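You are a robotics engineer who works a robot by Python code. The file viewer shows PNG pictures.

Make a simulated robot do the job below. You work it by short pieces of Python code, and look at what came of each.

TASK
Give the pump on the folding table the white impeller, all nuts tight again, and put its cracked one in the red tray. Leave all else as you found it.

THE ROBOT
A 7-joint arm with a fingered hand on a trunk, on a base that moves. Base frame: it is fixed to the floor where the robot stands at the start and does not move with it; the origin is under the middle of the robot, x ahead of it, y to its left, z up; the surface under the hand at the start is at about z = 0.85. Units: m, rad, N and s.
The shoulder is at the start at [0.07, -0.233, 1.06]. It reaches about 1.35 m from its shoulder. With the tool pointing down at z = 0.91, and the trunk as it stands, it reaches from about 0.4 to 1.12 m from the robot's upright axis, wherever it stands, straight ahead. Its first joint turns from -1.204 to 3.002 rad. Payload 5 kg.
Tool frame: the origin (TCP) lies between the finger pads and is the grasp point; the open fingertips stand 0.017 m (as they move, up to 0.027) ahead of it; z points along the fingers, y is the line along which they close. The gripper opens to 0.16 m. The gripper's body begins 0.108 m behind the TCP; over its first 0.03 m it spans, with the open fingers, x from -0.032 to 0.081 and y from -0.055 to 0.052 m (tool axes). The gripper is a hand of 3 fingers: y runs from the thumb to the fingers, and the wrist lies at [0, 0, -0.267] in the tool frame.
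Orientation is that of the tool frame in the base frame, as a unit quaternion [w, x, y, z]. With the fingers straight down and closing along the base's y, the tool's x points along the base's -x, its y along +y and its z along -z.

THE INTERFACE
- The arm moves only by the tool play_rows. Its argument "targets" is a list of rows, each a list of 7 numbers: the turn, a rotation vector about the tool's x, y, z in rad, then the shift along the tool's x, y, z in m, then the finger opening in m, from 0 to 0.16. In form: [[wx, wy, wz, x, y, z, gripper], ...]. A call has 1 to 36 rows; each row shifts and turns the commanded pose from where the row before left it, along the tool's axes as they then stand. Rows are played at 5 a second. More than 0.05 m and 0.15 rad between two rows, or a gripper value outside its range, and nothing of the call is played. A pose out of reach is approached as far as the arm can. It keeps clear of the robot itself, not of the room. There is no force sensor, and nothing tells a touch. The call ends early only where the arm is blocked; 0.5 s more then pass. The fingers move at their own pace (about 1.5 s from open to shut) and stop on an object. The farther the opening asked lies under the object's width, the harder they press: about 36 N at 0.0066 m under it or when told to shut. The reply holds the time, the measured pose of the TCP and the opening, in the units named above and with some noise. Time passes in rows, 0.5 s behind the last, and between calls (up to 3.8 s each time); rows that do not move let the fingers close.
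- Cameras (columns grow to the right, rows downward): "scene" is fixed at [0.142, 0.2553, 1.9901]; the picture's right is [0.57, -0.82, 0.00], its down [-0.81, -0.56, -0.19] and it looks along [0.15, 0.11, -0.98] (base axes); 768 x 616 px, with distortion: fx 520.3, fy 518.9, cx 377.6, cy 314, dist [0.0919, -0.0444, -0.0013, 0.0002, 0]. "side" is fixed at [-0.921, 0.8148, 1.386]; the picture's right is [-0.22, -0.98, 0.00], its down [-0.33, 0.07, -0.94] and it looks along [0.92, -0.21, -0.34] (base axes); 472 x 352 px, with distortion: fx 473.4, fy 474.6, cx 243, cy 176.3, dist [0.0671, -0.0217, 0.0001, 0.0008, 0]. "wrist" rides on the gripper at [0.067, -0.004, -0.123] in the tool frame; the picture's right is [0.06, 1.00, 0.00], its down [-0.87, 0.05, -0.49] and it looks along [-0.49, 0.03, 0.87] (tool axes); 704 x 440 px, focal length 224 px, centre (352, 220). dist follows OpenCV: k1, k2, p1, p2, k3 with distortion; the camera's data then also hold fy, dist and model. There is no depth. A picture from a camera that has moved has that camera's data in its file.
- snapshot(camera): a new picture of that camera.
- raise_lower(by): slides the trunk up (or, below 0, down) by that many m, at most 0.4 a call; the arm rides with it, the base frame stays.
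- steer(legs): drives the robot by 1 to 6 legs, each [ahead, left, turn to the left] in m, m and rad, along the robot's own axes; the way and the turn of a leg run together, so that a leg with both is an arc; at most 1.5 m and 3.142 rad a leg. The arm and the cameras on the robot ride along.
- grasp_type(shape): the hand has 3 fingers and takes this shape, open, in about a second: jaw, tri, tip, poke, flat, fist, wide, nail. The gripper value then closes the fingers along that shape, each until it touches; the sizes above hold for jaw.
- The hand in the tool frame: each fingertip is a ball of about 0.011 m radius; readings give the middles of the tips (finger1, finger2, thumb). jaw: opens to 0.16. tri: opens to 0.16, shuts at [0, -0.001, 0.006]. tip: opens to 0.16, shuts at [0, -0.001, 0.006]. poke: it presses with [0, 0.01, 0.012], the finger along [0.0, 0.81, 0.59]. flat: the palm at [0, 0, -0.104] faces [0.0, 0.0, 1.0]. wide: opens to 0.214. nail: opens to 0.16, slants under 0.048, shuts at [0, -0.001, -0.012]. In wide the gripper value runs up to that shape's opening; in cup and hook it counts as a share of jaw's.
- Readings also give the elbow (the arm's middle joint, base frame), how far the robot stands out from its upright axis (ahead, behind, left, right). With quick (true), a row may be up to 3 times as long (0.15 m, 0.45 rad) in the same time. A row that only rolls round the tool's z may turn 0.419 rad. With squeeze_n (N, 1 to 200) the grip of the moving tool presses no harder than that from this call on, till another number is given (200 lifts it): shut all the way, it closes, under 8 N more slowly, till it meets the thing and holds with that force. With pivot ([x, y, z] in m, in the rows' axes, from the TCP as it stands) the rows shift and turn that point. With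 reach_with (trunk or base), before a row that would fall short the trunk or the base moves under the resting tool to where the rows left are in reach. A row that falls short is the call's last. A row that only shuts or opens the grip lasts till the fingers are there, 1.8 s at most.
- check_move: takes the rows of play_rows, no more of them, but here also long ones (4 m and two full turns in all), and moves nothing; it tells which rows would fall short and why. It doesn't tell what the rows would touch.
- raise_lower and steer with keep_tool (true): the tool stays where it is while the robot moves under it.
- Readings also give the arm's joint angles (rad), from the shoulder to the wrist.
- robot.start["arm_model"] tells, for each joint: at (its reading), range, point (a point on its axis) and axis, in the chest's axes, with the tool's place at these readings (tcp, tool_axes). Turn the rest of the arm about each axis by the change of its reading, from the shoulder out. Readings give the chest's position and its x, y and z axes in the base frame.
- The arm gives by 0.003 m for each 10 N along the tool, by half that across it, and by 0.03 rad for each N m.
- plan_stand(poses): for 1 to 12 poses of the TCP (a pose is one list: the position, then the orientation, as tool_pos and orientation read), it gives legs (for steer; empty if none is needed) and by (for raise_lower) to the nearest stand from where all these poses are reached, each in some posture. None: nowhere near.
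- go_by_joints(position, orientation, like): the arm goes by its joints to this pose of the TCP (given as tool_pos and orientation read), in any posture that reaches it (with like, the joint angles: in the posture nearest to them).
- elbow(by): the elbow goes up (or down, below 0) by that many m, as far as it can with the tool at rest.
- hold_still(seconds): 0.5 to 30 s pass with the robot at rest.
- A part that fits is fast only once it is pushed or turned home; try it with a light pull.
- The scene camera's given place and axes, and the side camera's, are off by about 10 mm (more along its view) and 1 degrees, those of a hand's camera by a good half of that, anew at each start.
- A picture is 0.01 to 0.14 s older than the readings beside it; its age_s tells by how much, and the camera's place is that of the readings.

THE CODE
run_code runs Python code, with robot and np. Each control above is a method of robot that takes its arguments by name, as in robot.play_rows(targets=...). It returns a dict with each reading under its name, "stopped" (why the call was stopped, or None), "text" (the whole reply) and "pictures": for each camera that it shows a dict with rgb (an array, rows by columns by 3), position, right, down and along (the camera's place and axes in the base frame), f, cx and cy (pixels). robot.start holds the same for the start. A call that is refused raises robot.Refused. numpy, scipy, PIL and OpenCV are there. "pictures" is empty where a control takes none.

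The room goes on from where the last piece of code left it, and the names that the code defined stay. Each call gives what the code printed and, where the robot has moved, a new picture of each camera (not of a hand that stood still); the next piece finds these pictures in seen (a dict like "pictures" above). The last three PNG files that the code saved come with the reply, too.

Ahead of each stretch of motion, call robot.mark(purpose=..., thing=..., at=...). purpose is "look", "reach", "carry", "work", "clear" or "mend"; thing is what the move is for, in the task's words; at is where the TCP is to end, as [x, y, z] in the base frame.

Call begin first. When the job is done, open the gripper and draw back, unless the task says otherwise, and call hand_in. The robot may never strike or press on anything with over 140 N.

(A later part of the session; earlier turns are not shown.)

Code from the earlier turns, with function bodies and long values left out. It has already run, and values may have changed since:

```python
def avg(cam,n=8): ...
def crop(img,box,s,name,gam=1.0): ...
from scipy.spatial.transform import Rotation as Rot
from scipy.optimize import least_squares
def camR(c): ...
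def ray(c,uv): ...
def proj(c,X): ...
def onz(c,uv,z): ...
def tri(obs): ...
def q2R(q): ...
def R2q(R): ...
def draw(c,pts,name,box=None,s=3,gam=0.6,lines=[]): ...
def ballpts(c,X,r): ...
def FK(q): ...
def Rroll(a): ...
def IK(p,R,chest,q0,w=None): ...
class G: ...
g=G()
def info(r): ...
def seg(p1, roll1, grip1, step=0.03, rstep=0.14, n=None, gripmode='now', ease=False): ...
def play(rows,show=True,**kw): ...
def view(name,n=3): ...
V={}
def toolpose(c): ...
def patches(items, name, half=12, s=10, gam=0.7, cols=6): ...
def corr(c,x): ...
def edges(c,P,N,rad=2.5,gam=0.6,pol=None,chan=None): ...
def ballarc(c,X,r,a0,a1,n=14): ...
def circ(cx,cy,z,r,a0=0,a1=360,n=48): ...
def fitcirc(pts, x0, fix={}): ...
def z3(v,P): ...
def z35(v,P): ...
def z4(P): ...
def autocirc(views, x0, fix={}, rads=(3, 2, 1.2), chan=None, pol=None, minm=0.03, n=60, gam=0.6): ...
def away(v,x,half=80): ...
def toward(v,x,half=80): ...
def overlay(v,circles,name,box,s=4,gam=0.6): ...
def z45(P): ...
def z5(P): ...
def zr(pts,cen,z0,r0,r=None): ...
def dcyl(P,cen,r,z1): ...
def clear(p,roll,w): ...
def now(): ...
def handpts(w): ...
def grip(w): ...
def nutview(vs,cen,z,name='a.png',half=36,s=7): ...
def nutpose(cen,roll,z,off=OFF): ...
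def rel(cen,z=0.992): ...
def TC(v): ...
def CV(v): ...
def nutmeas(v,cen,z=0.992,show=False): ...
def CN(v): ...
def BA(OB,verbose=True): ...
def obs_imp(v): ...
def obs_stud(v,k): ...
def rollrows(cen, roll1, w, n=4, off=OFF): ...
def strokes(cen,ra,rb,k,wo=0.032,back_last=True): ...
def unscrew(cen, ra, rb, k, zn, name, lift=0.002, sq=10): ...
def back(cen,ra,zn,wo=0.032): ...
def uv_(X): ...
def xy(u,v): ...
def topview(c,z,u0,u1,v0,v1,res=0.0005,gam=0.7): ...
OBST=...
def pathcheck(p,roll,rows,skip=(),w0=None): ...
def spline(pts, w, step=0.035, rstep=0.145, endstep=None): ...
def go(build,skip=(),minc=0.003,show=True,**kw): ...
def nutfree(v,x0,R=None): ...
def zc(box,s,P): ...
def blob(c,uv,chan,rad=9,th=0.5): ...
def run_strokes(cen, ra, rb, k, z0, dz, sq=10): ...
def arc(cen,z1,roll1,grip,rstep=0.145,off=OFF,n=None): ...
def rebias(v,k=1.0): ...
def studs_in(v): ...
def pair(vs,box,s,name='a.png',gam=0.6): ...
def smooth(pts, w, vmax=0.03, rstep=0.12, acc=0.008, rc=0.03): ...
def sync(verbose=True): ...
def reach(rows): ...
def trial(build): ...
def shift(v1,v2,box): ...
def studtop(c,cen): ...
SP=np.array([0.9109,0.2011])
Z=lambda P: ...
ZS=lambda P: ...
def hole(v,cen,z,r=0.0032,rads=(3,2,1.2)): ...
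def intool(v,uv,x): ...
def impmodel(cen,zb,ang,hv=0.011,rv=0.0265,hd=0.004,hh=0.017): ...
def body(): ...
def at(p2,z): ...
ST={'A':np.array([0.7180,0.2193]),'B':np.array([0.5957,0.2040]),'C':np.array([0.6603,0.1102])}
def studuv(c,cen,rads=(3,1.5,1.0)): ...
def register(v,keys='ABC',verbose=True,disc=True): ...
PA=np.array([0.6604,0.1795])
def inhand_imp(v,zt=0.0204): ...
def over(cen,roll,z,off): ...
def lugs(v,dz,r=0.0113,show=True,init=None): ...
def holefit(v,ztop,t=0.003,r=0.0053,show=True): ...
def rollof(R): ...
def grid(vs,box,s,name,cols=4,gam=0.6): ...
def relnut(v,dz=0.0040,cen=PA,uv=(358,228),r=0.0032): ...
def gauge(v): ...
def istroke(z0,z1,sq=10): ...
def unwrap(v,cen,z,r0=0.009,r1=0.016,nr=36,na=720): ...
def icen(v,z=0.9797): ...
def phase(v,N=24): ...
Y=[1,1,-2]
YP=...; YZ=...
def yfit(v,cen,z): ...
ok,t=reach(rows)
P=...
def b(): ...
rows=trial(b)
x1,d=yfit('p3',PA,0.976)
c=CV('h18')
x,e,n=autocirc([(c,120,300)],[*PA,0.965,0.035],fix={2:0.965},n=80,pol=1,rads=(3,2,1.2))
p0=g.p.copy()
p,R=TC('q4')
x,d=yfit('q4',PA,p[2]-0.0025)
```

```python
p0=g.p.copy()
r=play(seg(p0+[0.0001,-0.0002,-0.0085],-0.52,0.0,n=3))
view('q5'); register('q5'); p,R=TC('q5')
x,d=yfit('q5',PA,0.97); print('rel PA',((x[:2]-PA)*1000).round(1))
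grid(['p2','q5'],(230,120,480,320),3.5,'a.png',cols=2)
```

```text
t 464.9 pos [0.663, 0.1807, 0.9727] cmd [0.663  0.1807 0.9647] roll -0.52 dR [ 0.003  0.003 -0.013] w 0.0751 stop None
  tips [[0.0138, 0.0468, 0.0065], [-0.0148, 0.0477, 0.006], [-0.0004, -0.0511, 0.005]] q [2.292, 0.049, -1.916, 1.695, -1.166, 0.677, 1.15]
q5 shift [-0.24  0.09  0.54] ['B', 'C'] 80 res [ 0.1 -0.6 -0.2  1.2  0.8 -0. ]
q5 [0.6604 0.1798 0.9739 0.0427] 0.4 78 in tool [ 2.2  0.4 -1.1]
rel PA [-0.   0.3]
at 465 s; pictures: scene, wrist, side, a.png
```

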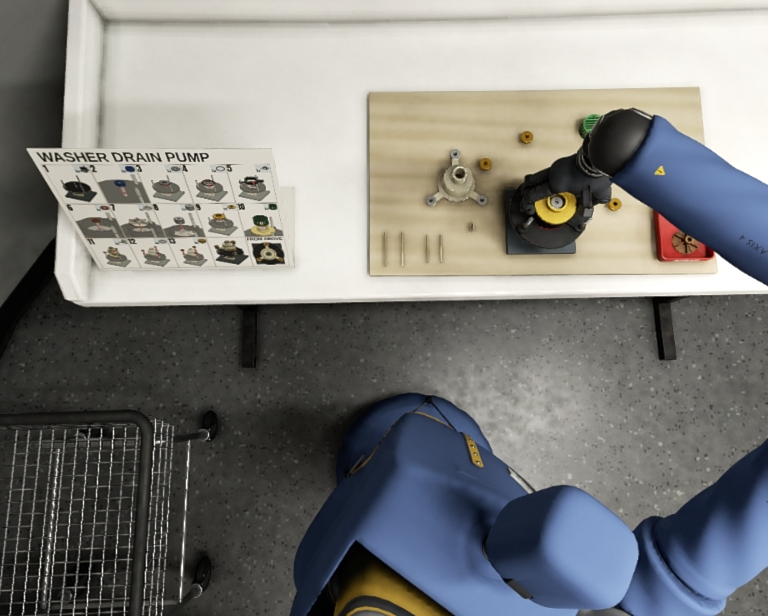

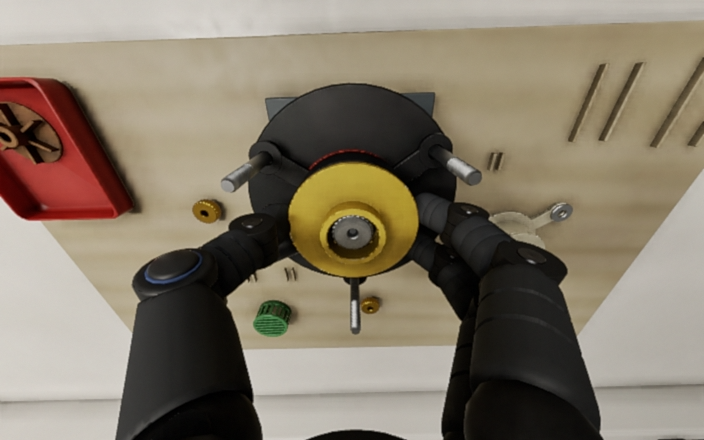

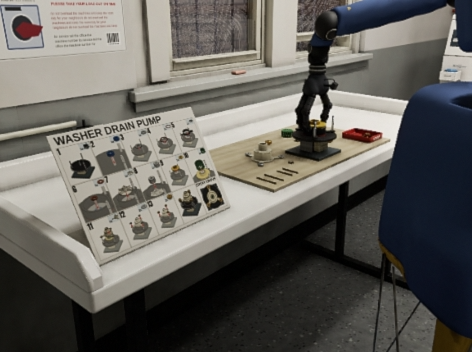

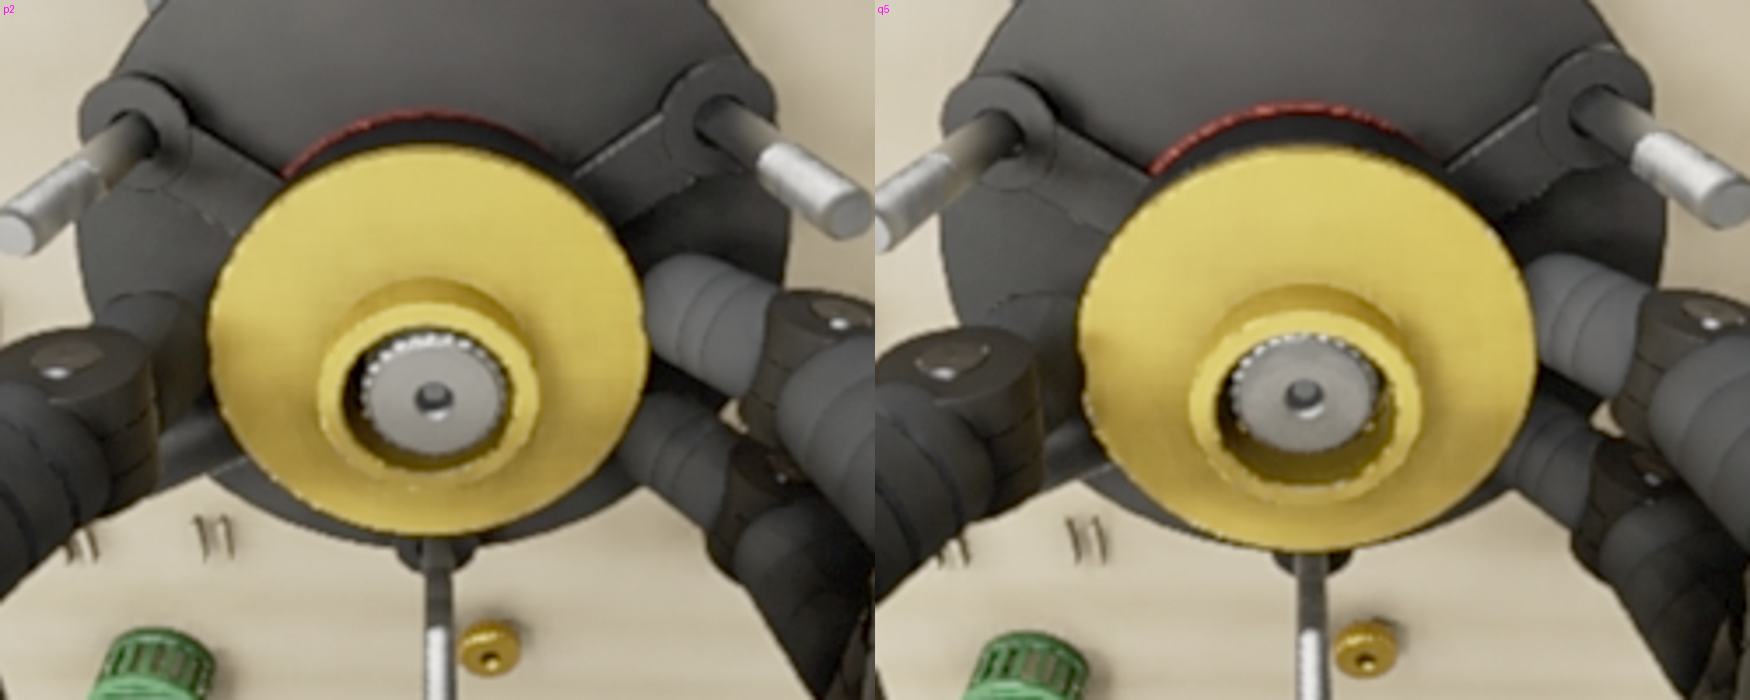

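```python
for v in ['h1','h2','h17','h18','i2','j12']:
    register(v,verbose=False); c=CV(v); a=np.degrees(np.arctan2(c['position'][1]-PA[1],c['position'][0]-PA[0]))
    x,e,n=autocirc([(c,0,360)],[*PA,0.965,0.035],fix={2:0.965},n=80,pol=1,rads=(3,2,1.2),gam=0.4,minm=0.015); print(v,'bore',x,e,n,((x[:2]-PA)*1000).round(1))
crop(V['h10']['rgb'],(520,180,700,320),6,'a.png',0.7)
S=avg('side',10); crop(S['rgb'],(280,100,350,160),14,'b.png',0.7)
view('q5b',10)
grid(['p1','q5b'],(270,140,440,300),5.5,'c.png',cols=2,gam=0.5)
```

```text
h1 bore [0.6602 0.1783 0.965  0.0353] 0.36 79 [-0.2 -1.2]
h2 bore [0.6593 0.1799 0.965  0.0353] 0.33 73 [-1.1  0.4]
h17 bore [0.6601 0.1795 0.965  0.0352] 0.31 62 [-0.3 -0. ]
h18 bore [0.6602 0.1793 0.965  0.0352] 0.4 69 [-0.2 -0.2]
i2 bore [0.66   0.1786 0.965  0.0354] 0.49 62 [-0.4 -0.9]
j12 bore [0.6601 0.1798 0.965  0.0356] 0.46 62 [-0.3  0.3]
at 465 s; pictures: a.png, b.png, c.png
```

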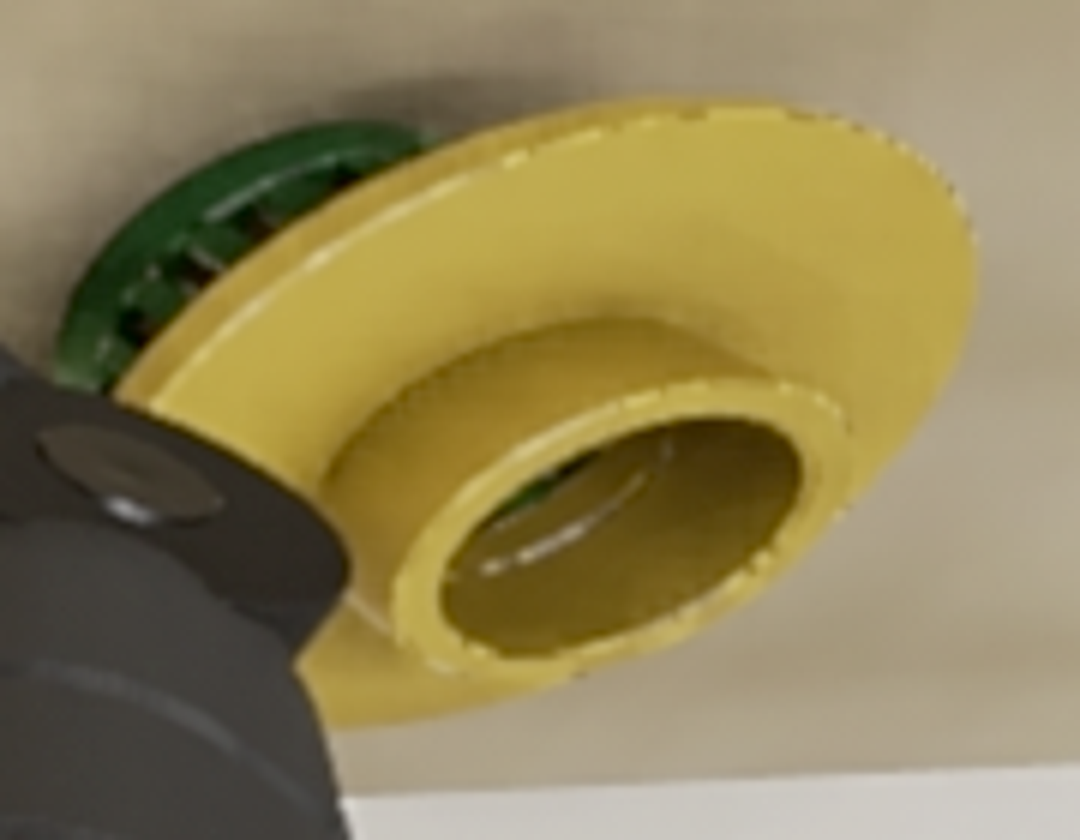

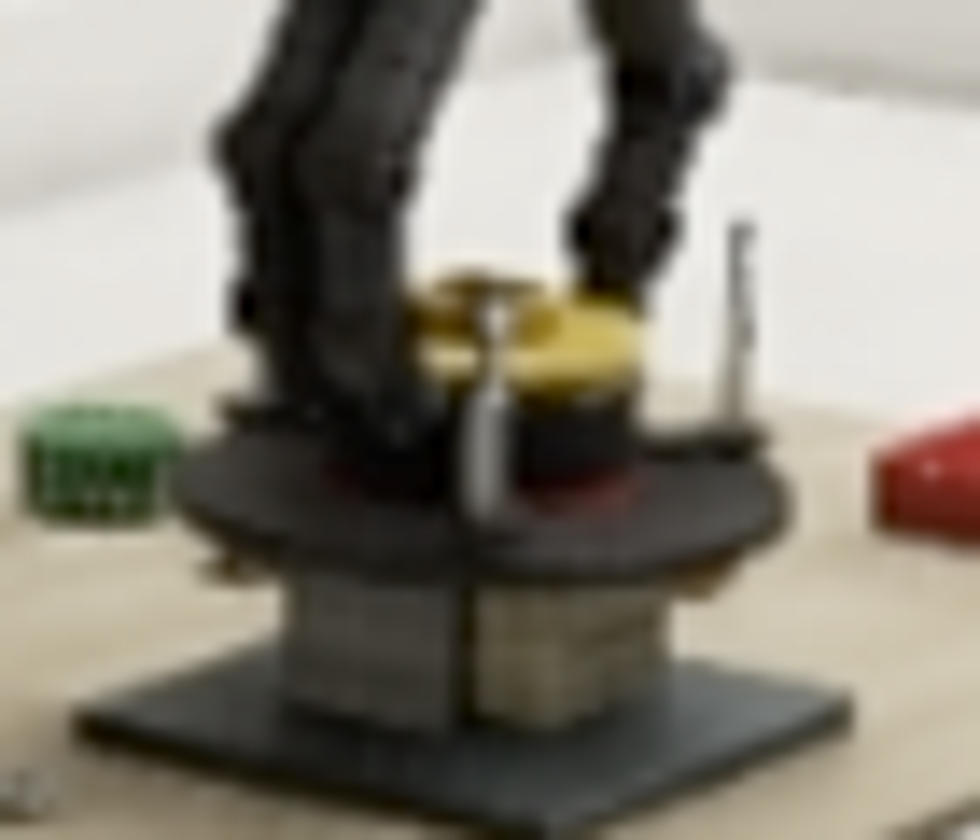

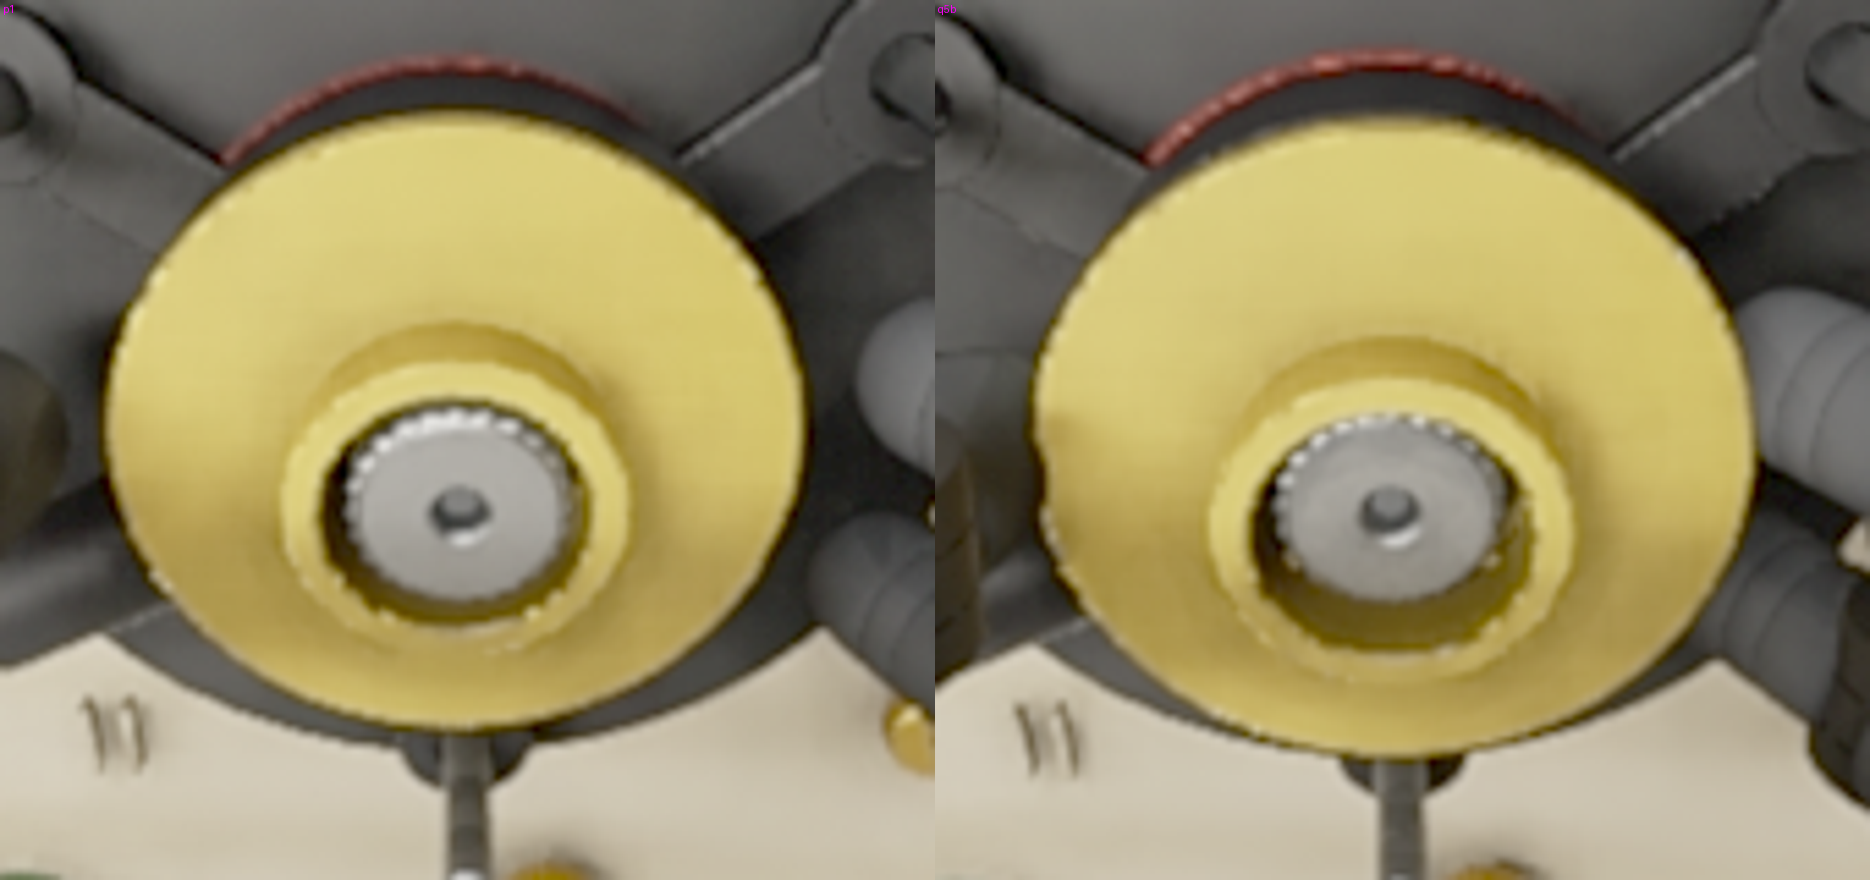

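```python
def plate_edges(v,x,geo):
    c=CV(v); a=np.degrees(np.arctan2(c['position'][1]-x[1],c['position'][0]-x[0])); Rt=Rot.from_rotvec([x[3],x[4],0]).as_matrix(); obs=[]
    specs=[(0,-70,70,Y,-1),(0,115,245,Y,-1),(1,-75,75,[1,1,0],-1),(2,-50,50,None,1),(2,60,130,None,1),(2,230,300,None,1),(2,140,220,[1,1,0],1)]
    for k,a0,a1,ch,pol in specs:
        h,rr=geo[k]; m=max(5,int((a1-a0)/(3 if k==0 else 6)))
        L=lambda d: (circ(0,0,h,rr,a+a0+d,a+a1+d,m))@Rt.T+x[:3]
        P=proj(c,L(0)); T=proj(c,L(0.5))-P; N=np.c_[T[:,1],-T[:,0]]; N/=np.linalg.norm(N,axis=1)[:,None]; N*=np.sign(((P-P.mean(0)*0-proj(c,x[:3]+Rt@[0,0,h]))*N).sum(1))[:,None]
        if k==2 and a0==-50: ch=Y
        E,mm=edges(c,P,N,1.8,gam=0.8,chan=ch,pol=pol); obs+=[(k,e) for e in E[mm>0.03]]
    return c,obs
def plate_res(c,obs,x,geo):
    Rt=Rot.from_rotvec([x[3],x[4],0]).as_matrix(); out=[]
    for k,e in obs:
        o,d=ray(c,e); o=Rt.T@(o-x[:3]); d=Rt.T@d; X=o+d*(geo[k][0]-o[2])/d[2]; out.append((np.hypot(X[0],X[1])-geo[k][1])*1000)
    return np.array(out)
geo=[(0,0.0427),(0.011,0.020),(0.011,0.0157)]
# calibrate on p1 (level)
x=np.array([0.6603,0.1789,0.9695,0,0])
for it in range(3):
    c,obs=plate_edges('p1',x,geo)
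    def un(y): return np.array([y[0],y[1],0.9695,0,0]),[(0,y[2]),(y[3],y[4]),(y[3],y[5])]
    s=least_squares(lambda y: plate_res(c,obs,*un(y)),[x[0],x[1],geo[0][1],geo[1][0],geo[1][1],geo[2][1]],x_scale=1e-3,loss='soft_l1',f_scale=0.2); x,geo=un(s.x)
print(x,np.round(geo,4),np.sqrt(np.mean(s.fun**2)))
def platefit(v,x0):
    x=np.array(x0,float)
    for it in range(4):
        c,obs=plate_edges(v,x,geo); s=least_squares(lambda y: plate_res(c,obs,y,geo),x,x_scale=[1e-3]*3+[1e-2]*2,loss='soft_l1',f_scale=0.2); x=s.x
    p,R=TC(v); p=p+V[v].get('shift',0)
    print(v,'rel PA',((x[:2]-PA)*1000).round(1),'z',x[2].round(4),'tilt (tool x,y) deg',np.degrees(R.T@[x[3],x[4],0])[:2].round(1),'in tool',(R.T@(x[:3]-p)*1000).round(1),'rms',np.sqrt(np.mean(s.fun**2)).round(2),len(obs)); return x
register('q5b'); register('p2'); register('p0')
for v,z in (('p0',0.9695),('p1',0.9695),('p2',0.9695),('p3',0.976),('q4',0.977),('q5',0.972),('q5b',0.972)): platefit(v,[*PA,z,0,0])
platefit('q3',[0.6585,0.1777,0.992,0,0]); platefit('q2',[0.9122,0.2011,0.89,0,0]); platefit('q1',[0.9122,0.2011,0.89,0,0])
```

```text
[0.6606 0.179  0.9695 0.     0.    ] [[0.     0.0425]
 [0.0124 0.0199]
 [0.0124 0.0153]] 0.3707997151573124
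q5b shift [-0.28  0.13  0.42] ['A', 'B', 'C'] 80 res [ 3.8 -1.4  0.1 -0.1 -1.2  1.7  0.6 -0. ]
p2 shift [0.35 0.08 0.99] ['B', 'C'] 78 res [ 0.2  0.2 -0.1  0.2  0.4  0.5]
p0 shift [ 0.26  0.47 -0.22] ['B'] 86 res [-0.3  0.5  1.3 -0.3]
p0 rel PA [ 0.1 -0.8] z 0.9713 tilt (tool x,y) deg [-0.2 -0. ] in tool [ 0.4 -0.3 52.2] rms 0.37 165
p1 rel PA [ 0.2 -0.4] z 0.9694 tilt (tool x,y) deg [-0.4 -0.1] in tool [ 0.8 -0.   6.5] rms 0.37 165
p2 rel PA [ 0.5 -1. ] z 0.9696 tilt (tool x,y) deg [-0.5 -0.1] in tool [ 0.2 -0.3  6.5] rms 0.36 165
p3 rel PA [1.  0.3] z 0.9761 tilt (tool x,y) deg [-0.4  0.1] in tool [ 0.3 -0.3  6.5] rms 0.41 162
q4 rel PA [-0.4 -0. ] z 0.9793 tilt (tool x,y) deg [-0.7  0.7] in tool [ 2.3 -0.2  0.5] rms 0.42 163
q5 rel PA [0.1 0.4] z 0.973 tilt (tool x,y) deg [-1.  -0.5] in tool [1.9 0.2 0.4] rms 0.42 164
q5b rel PA [0.1 0.4] z 0.9729 tilt (tool x,y) deg [-1.1 -0.6] in tool [1.9 0.2 0.3] rms 0.41 164
q3 rel PA [-2.2 -2.2] z 0.9942 tilt (tool x,y) deg [-0.3  0.9] in tool [ 2.1 -0.2  1. ] rms 0.4 157
q2 rel PA [251.6  21.2] z 0.8913 tilt (tool x,y) deg [-0.6  0.5] in tool [1.3 0.5 2.2] rms 0.4 161
q1 rel PA [251.4  21.5] z 0.891 tilt (tool x,y) deg [-0.3  0.9] in tool [ 1.4 -0.6  3.1] rms 0.39 162
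at 465 s; pictures: none, as the robot has not moved
```

```python
p0=g.p.copy(); sync(); g.p=p0
for v in ['q3','q4','q5','q5b']: print(v,TC(v)[0].round(4),V[v]['shift'].round(4))
print(shift('q4','q5',(325,200,380,215)),shift('q4','q5',(300,175,320,260)),shift('q4','q5',(385,175,405,260)))
a=V['q4']['rgb'].astype(float)@np.array(Y); b_=V['q5b']['rgb'].astype(float)@np.array(Y)
print(a[156:168,352].round(),b_[156:168,352].round()); print(a[270:282,340].round(),b_[270:282,340].round())
grid(['q4','q5b'],(270,140,440,300),5.5,'c.png',cols=2,gam=0.5)
```

```text
sync [0.6628 0.1802 0.9702] was [0.663  0.1807 0.9647]
q3 [0.6597 0.1781 0.9945] [0.0003 0.0004 0.0008]
q4 [0.662  0.1796 0.9799] [-0.0002  0.0011 -0.0002]
q5 [0.6625 0.1806 0.9728] [-0.0002  0.0001  0.0005]
q5b [0.6625 0.1806 0.9728] [-0.0003  0.0001  0.0004]
(array([0.44, 0.23]), 0.993) (array([0.58, 0.51]), 0.996) (array([0.42, 0.16]), 0.998)
[  0.   1.   4.  11.  35.  86. 146. 189. 215. 225. 228. 227.] [  1.   1.   1.   6.  25.  64. 116. 167. 201. 222. 228. 228.]
[203. 208. 207. 195. 168. 127.  91.  72.  67.  64.  65.  65.] [203. 206. 207. 207. 192. 154. 106.  76.  68.  67.  67.  65.]
at 465 s; pictures: scene, wrist, side, c.png
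```

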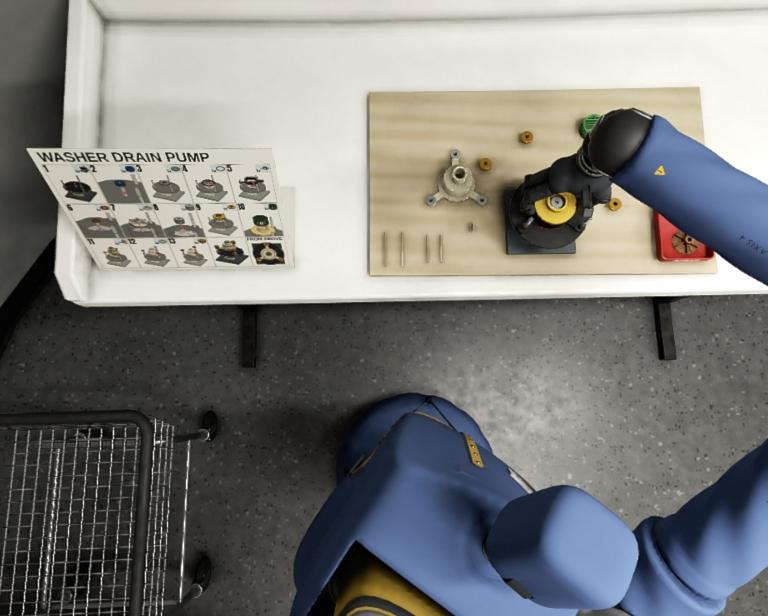

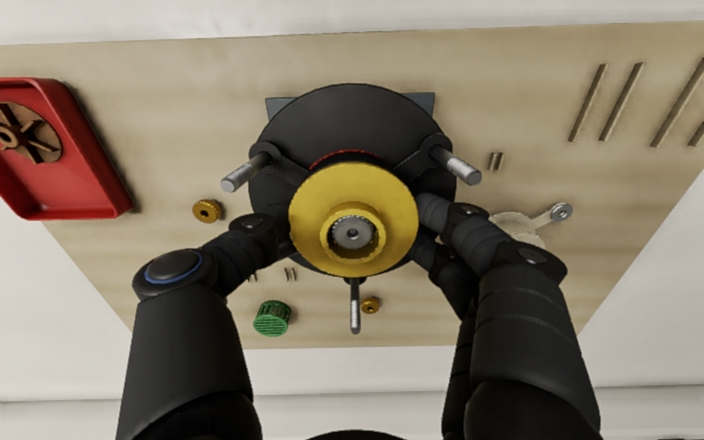

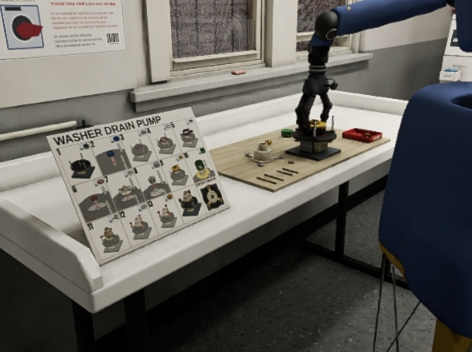

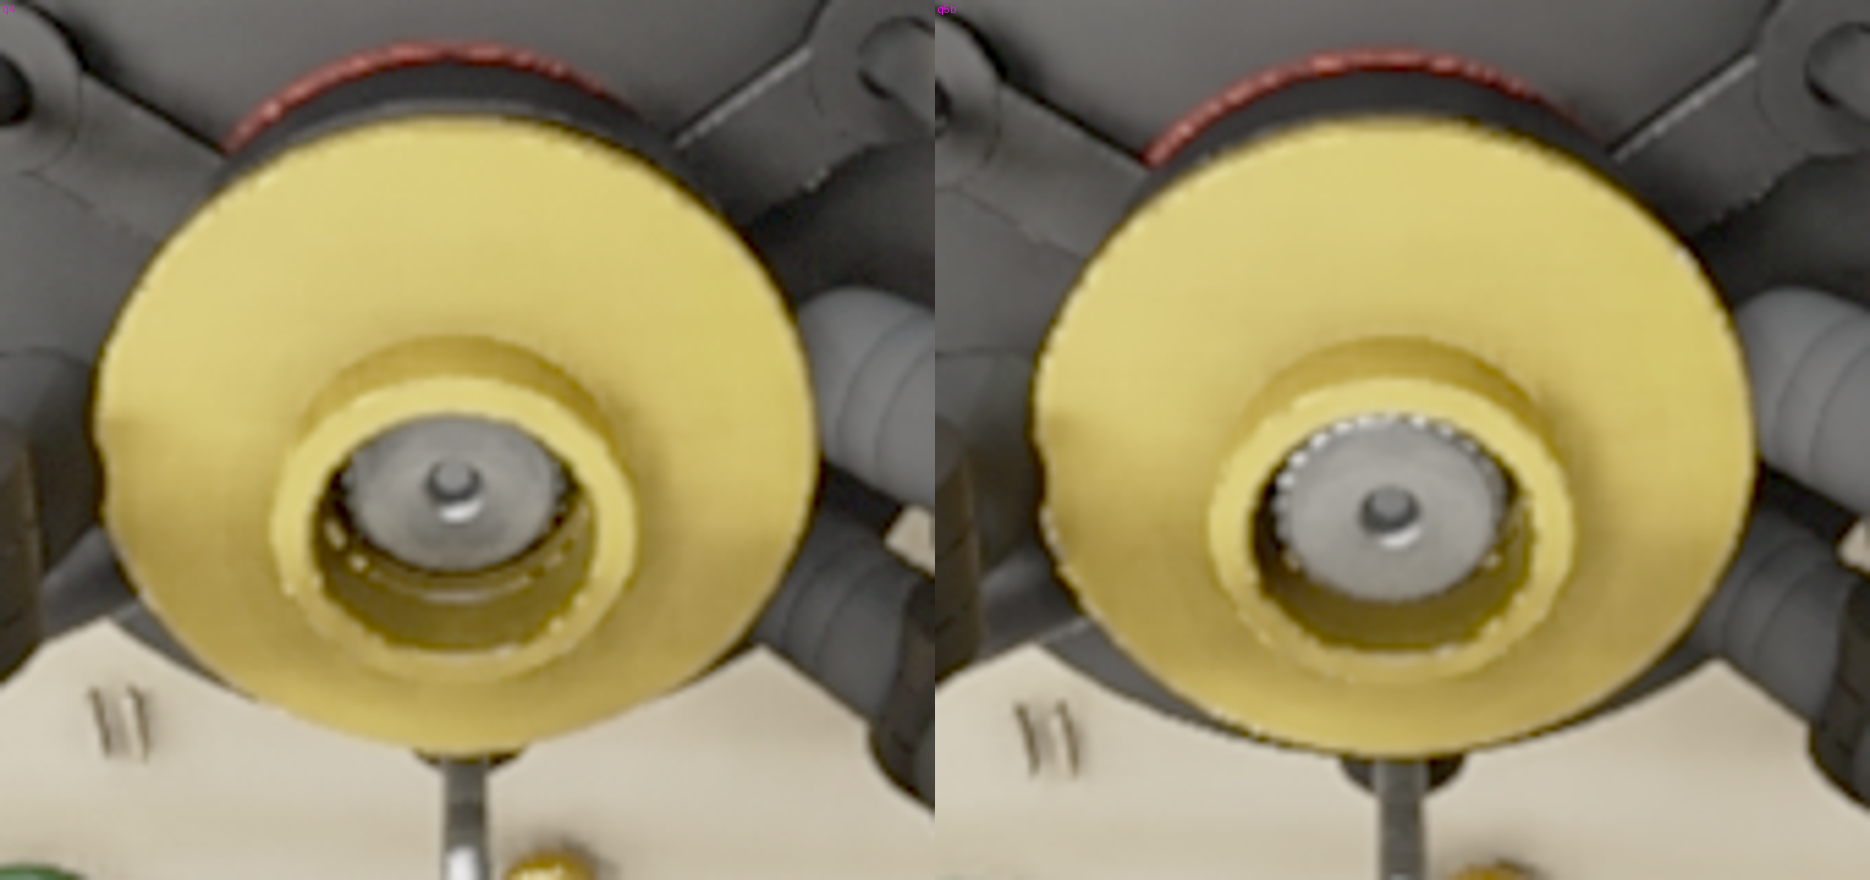

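```python
p0=g.p.copy(); Rq=Rroll(-0.52)
rows=[]
for dx,dy,dz in [(0.3,-0.3,2.2),(1.2,-1.3,1.9),(1.5,-0.6,1.2),(0.9,-0.9,0.0),(0.8,-0.8,-1.2)]:
    rows+=seg(p0+Rq@np.array([dx,dy,-dz])/1000,-0.52,0.0,n=1)
r=play(rows)
view('q6',5); register('q6'); platefit('q6',[*PA,0.971,0,0])
p1=g.p.copy(); sync(); g.p=p1
grid(['p1','q6'],(270,140,440,300),5.5,'c.png',cols=2,gam=0.5)
```

```text
t 466.2 pos [0.6624, 0.1779, 0.971] cmd [0.6628 0.1796 0.9635] roll -0.52 dR [ 0.003  0.003 -0.015] w 0.075 stop None
  tips [[0.0157, 0.0481, 0.0061], [-0.015, 0.0478, 0.0057], [-0.0001, -0.0498, 0.0056]] q [2.29, 0.052, -1.915, 1.698, -1.168, 0.672, 1.154]
q6 shift [-0.35  0.89  1.08] ['A', 'B', 'C'] 79 res [ 3.2 -1.3  0.2  0.1 -1.   1.3  0.7  0.2]
q6 rel PA [-0.2 -0.4] z 0.9716 tilt (tool x,y) deg [-1. -0.] in tool [1.6 0.6 0.5] rms 0.36 165
sync [0.6628 0.1798 0.9691] was [0.6628 0.1796 0.9635]
at 466 s; pictures: scene, wrist, side, c.png
```

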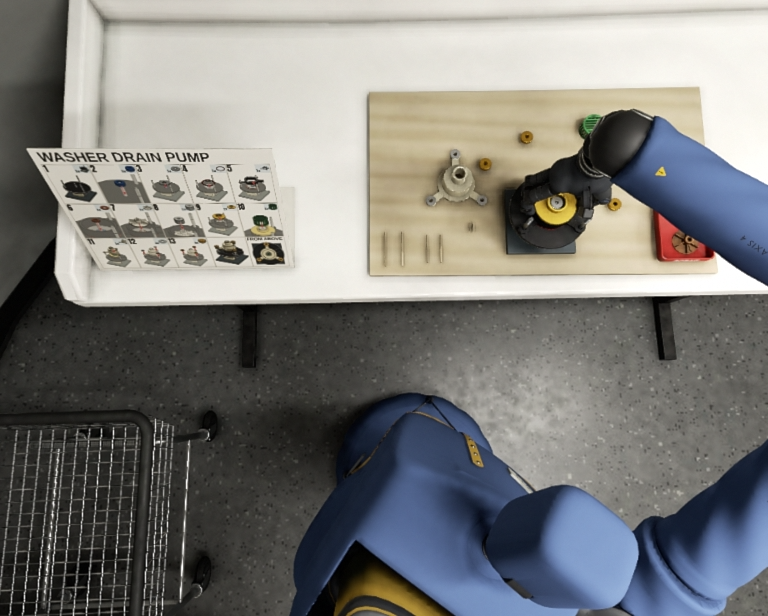

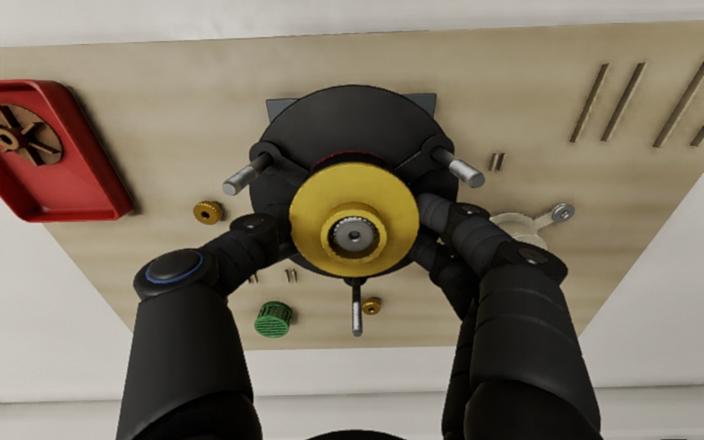

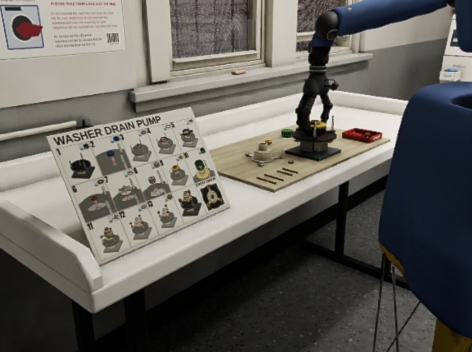

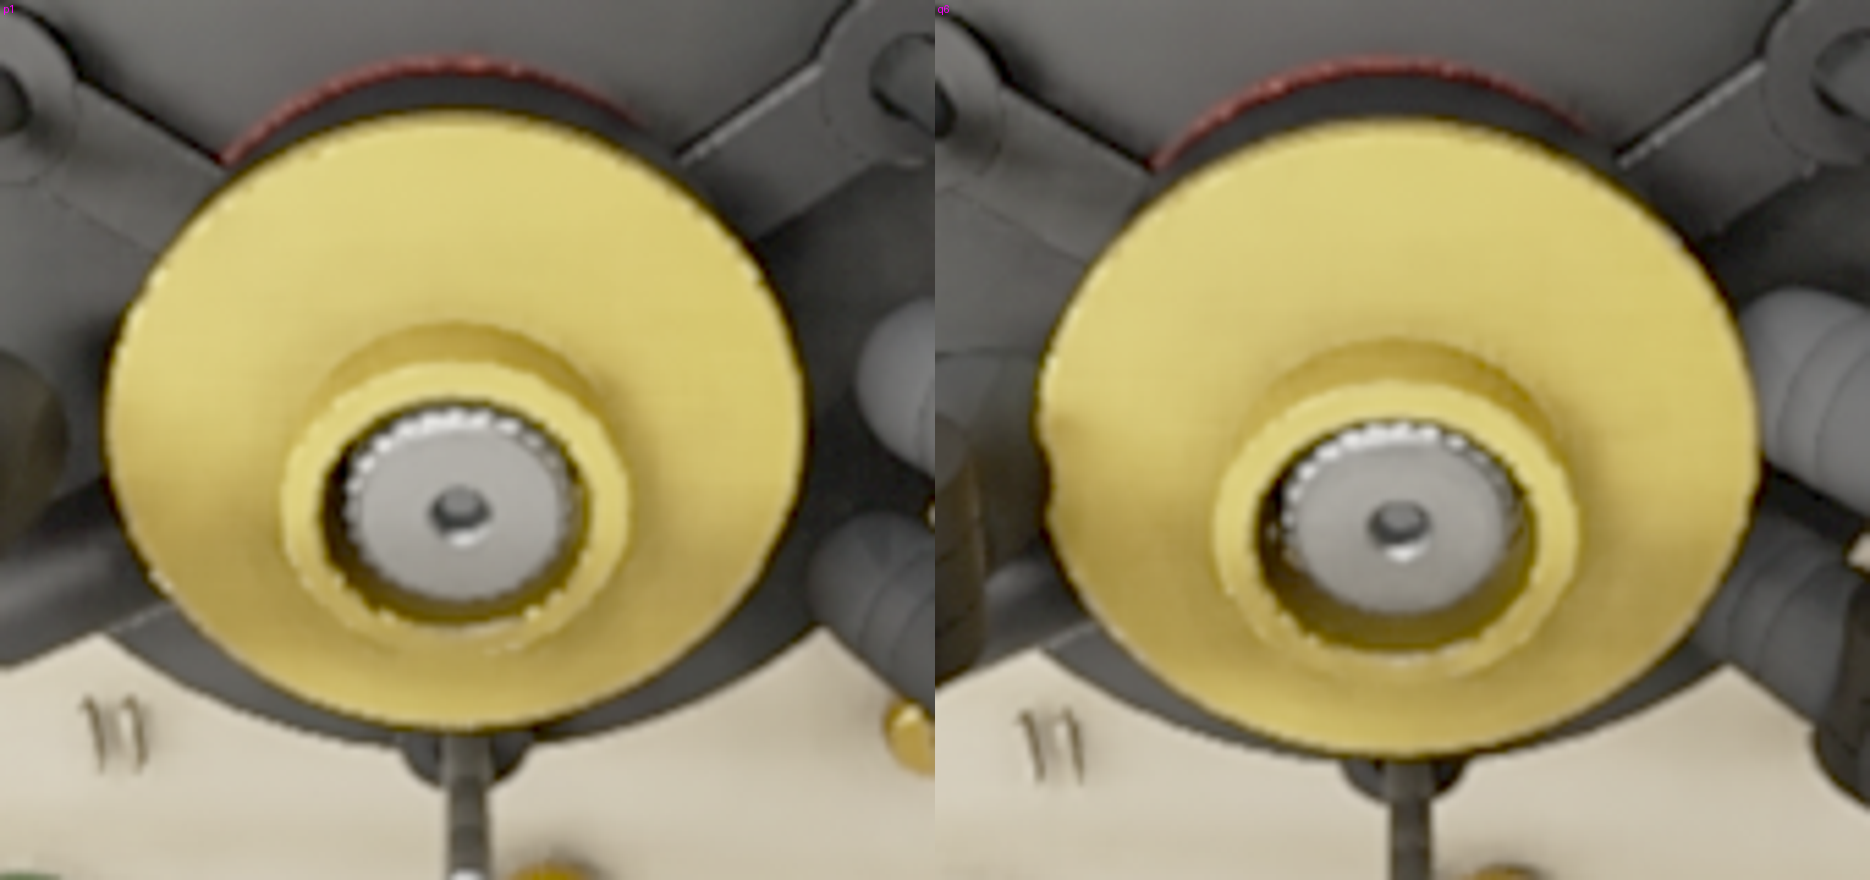

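```python
r=play(seg(g.p+[0,0,-0.0022],-0.52,0.0,n=2))
view('q7',5); register('q7'); platefit('q7',[*PA,0.971,0,0])
p1=g.p.copy(); sync(); g.p=p1
print(shift('q6','q7',(260,80,450,140)),shift('q6','q7',(325,200,380,215)))
grid(['p1','q7'],(270,140,440,300),5.5,'c.png',cols=2,gam=0.5)
```

```text
t 466.8 pos [0.6622, 0.1797, 0.97] cmd [0.6628 0.1796 0.9613] roll -0.52 dR [ 0.003  0.003 -0.015] w 0.0751 stop None
  tips [[0.0157, 0.0481, 0.0061], [-0.015, 0.0478, 0.0057], [-0.0001, -0.0498, 0.0056]] q [2.288, 0.052, -1.916, 1.7, -1.168, 0.67, 1.154]
q7 shift [-0.33  0.46  0.69] ['B', 'C'] 76 res [ 0.1 -0.9 -0.1  1.5  0.4 -0.2]
q7 rel PA [-0.2 -0.6] z 0.9704 tilt (tool x,y) deg [-0.8  0.2] in tool [1.7 0.5 0.3] rms 0.35 164
sync [0.6628 0.1798 0.9671] was [0.6628 0.1796 0.9613]
(array([-0.14,  0.01]), 0.997) (array([-0.15,  0.08]), 0.994)
at 467 s; pictures: scene, wrist, side, c.png
```

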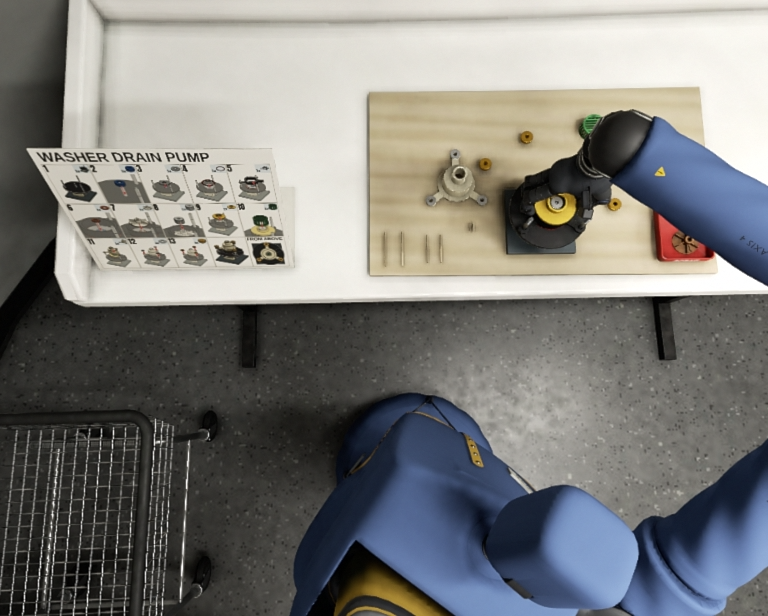

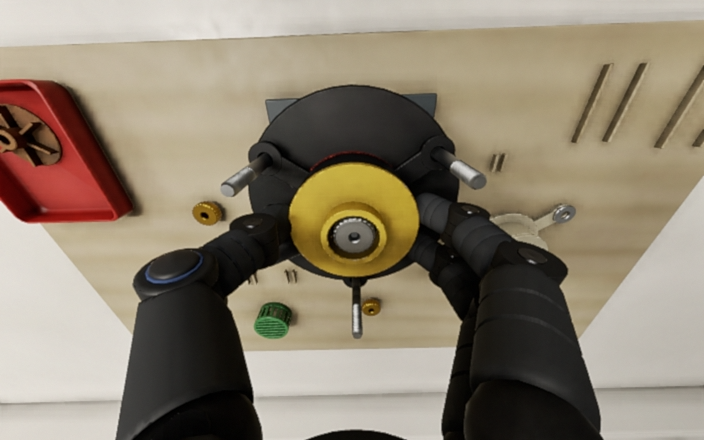

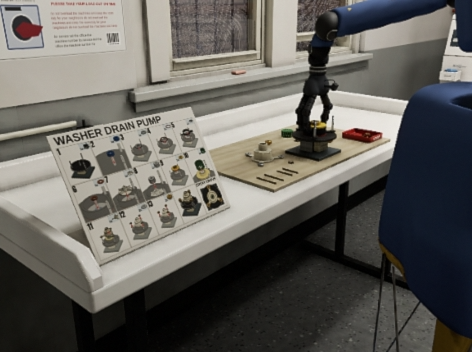

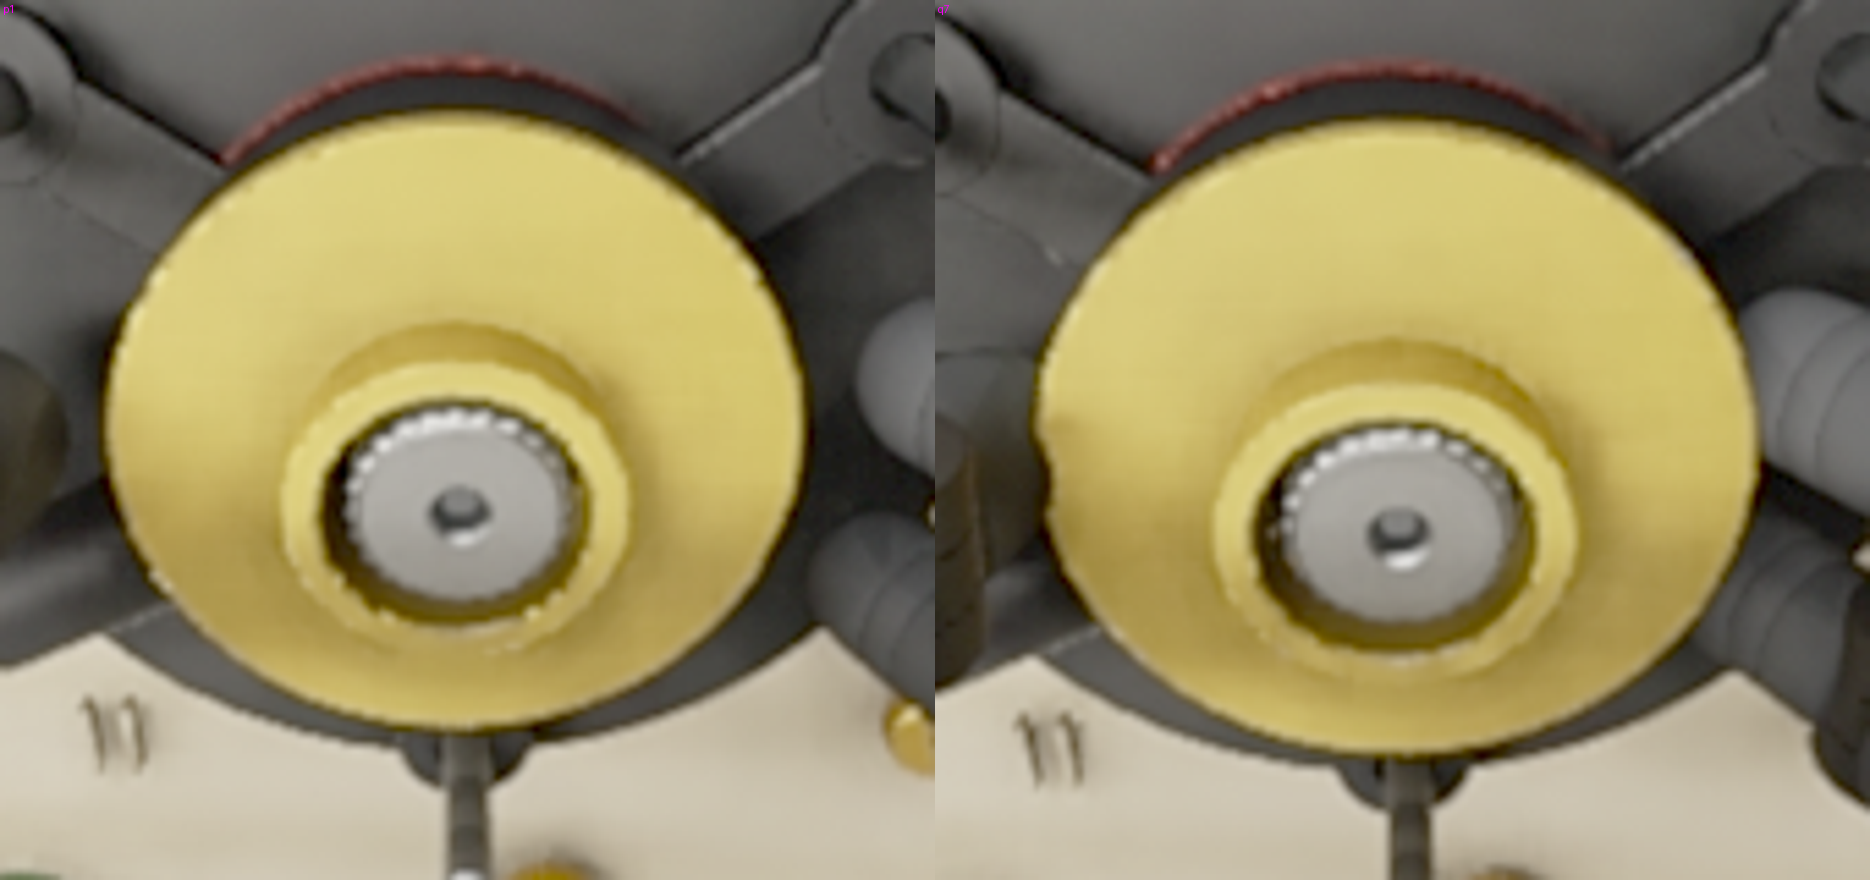

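```python
r=play(seg(g.p+[0,0,-0.0015],-0.52,0.0,n=2))
view('q8',5); register('q8'); platefit('q8',[*PA,0.970,0,0])
robot.mark(purpose='clear',thing='yellow plate',at=[float(PA[0]),float(PA[1]),1.03])
r=play(seg(g.p+[0,0,0.003],-0.52,0.096,n=1)+grip(0.096))
view('q9',5); register('q9'); platefit('q9',[*PA,0.970,0,0])
p1=g.p.copy(); sync(); g.p=p1
grid(['p1','q8','q9'],(270,140,440,300),3.7,'c.png',cols=3,gam=0.5)
```

```text
t 467.4 pos [0.6618, 0.1791, 0.9689] cmd [0.6628 0.1796 0.9598] roll -0.52 dR [ 0.003  0.003 -0.015] w 0.0751 stop None
  tips [[0.0157, 0.0481, 0.0061], [-0.015, 0.0478, 0.0057], [-0.0001, -0.0498, 0.0056]] q [2.286, 0.052, -1.916, 1.702, -1.166, 0.668, 1.155]
q8 shift [-0.1   0.82  0.42] ['B', 'C'] 74 res [ 0.1 -0.9 -0.   1.5  0.3 -0.2]
q8 rel PA [-0.4 -0.7] z 0.9695 tilt (tool x,y) deg [-0.4 -0.2] in tool [ 1.8  0.4 -0.2] rms 0.35 164
t 468.9 pos [0.6623, 0.1809, 0.9688] cmd [0.6628 0.1796 0.9628] roll -0.52 dR [-0.001  0.004 -0.008] w 0.0945 stop None
  tips [[0.015, 0.0583, 0.0078], [-0.016, 0.058, 0.0067], [0.0001, -0.0589, 0.0049]] q [2.286, 0.047, -1.916, 1.698, -1.169, 0.668, 1.152]
q9 shift [0.23 0.31 0.27] ['B', 'C'] 77 res [-0.   0.2 -0.1 -0.   0.4 -0.2]
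q9 rel PA [ 0.2 -0.4] z 0.9692 tilt (tool x,y) deg [-0.3 -0.3] in tool [ 2.   0.1 -0.7] rms 0.4 162
sync [0.6626 0.1792 0.9685] was [0.6628 0.1796 0.9628]
at 469 s; pictures: scene, wrist, side, c.png
```

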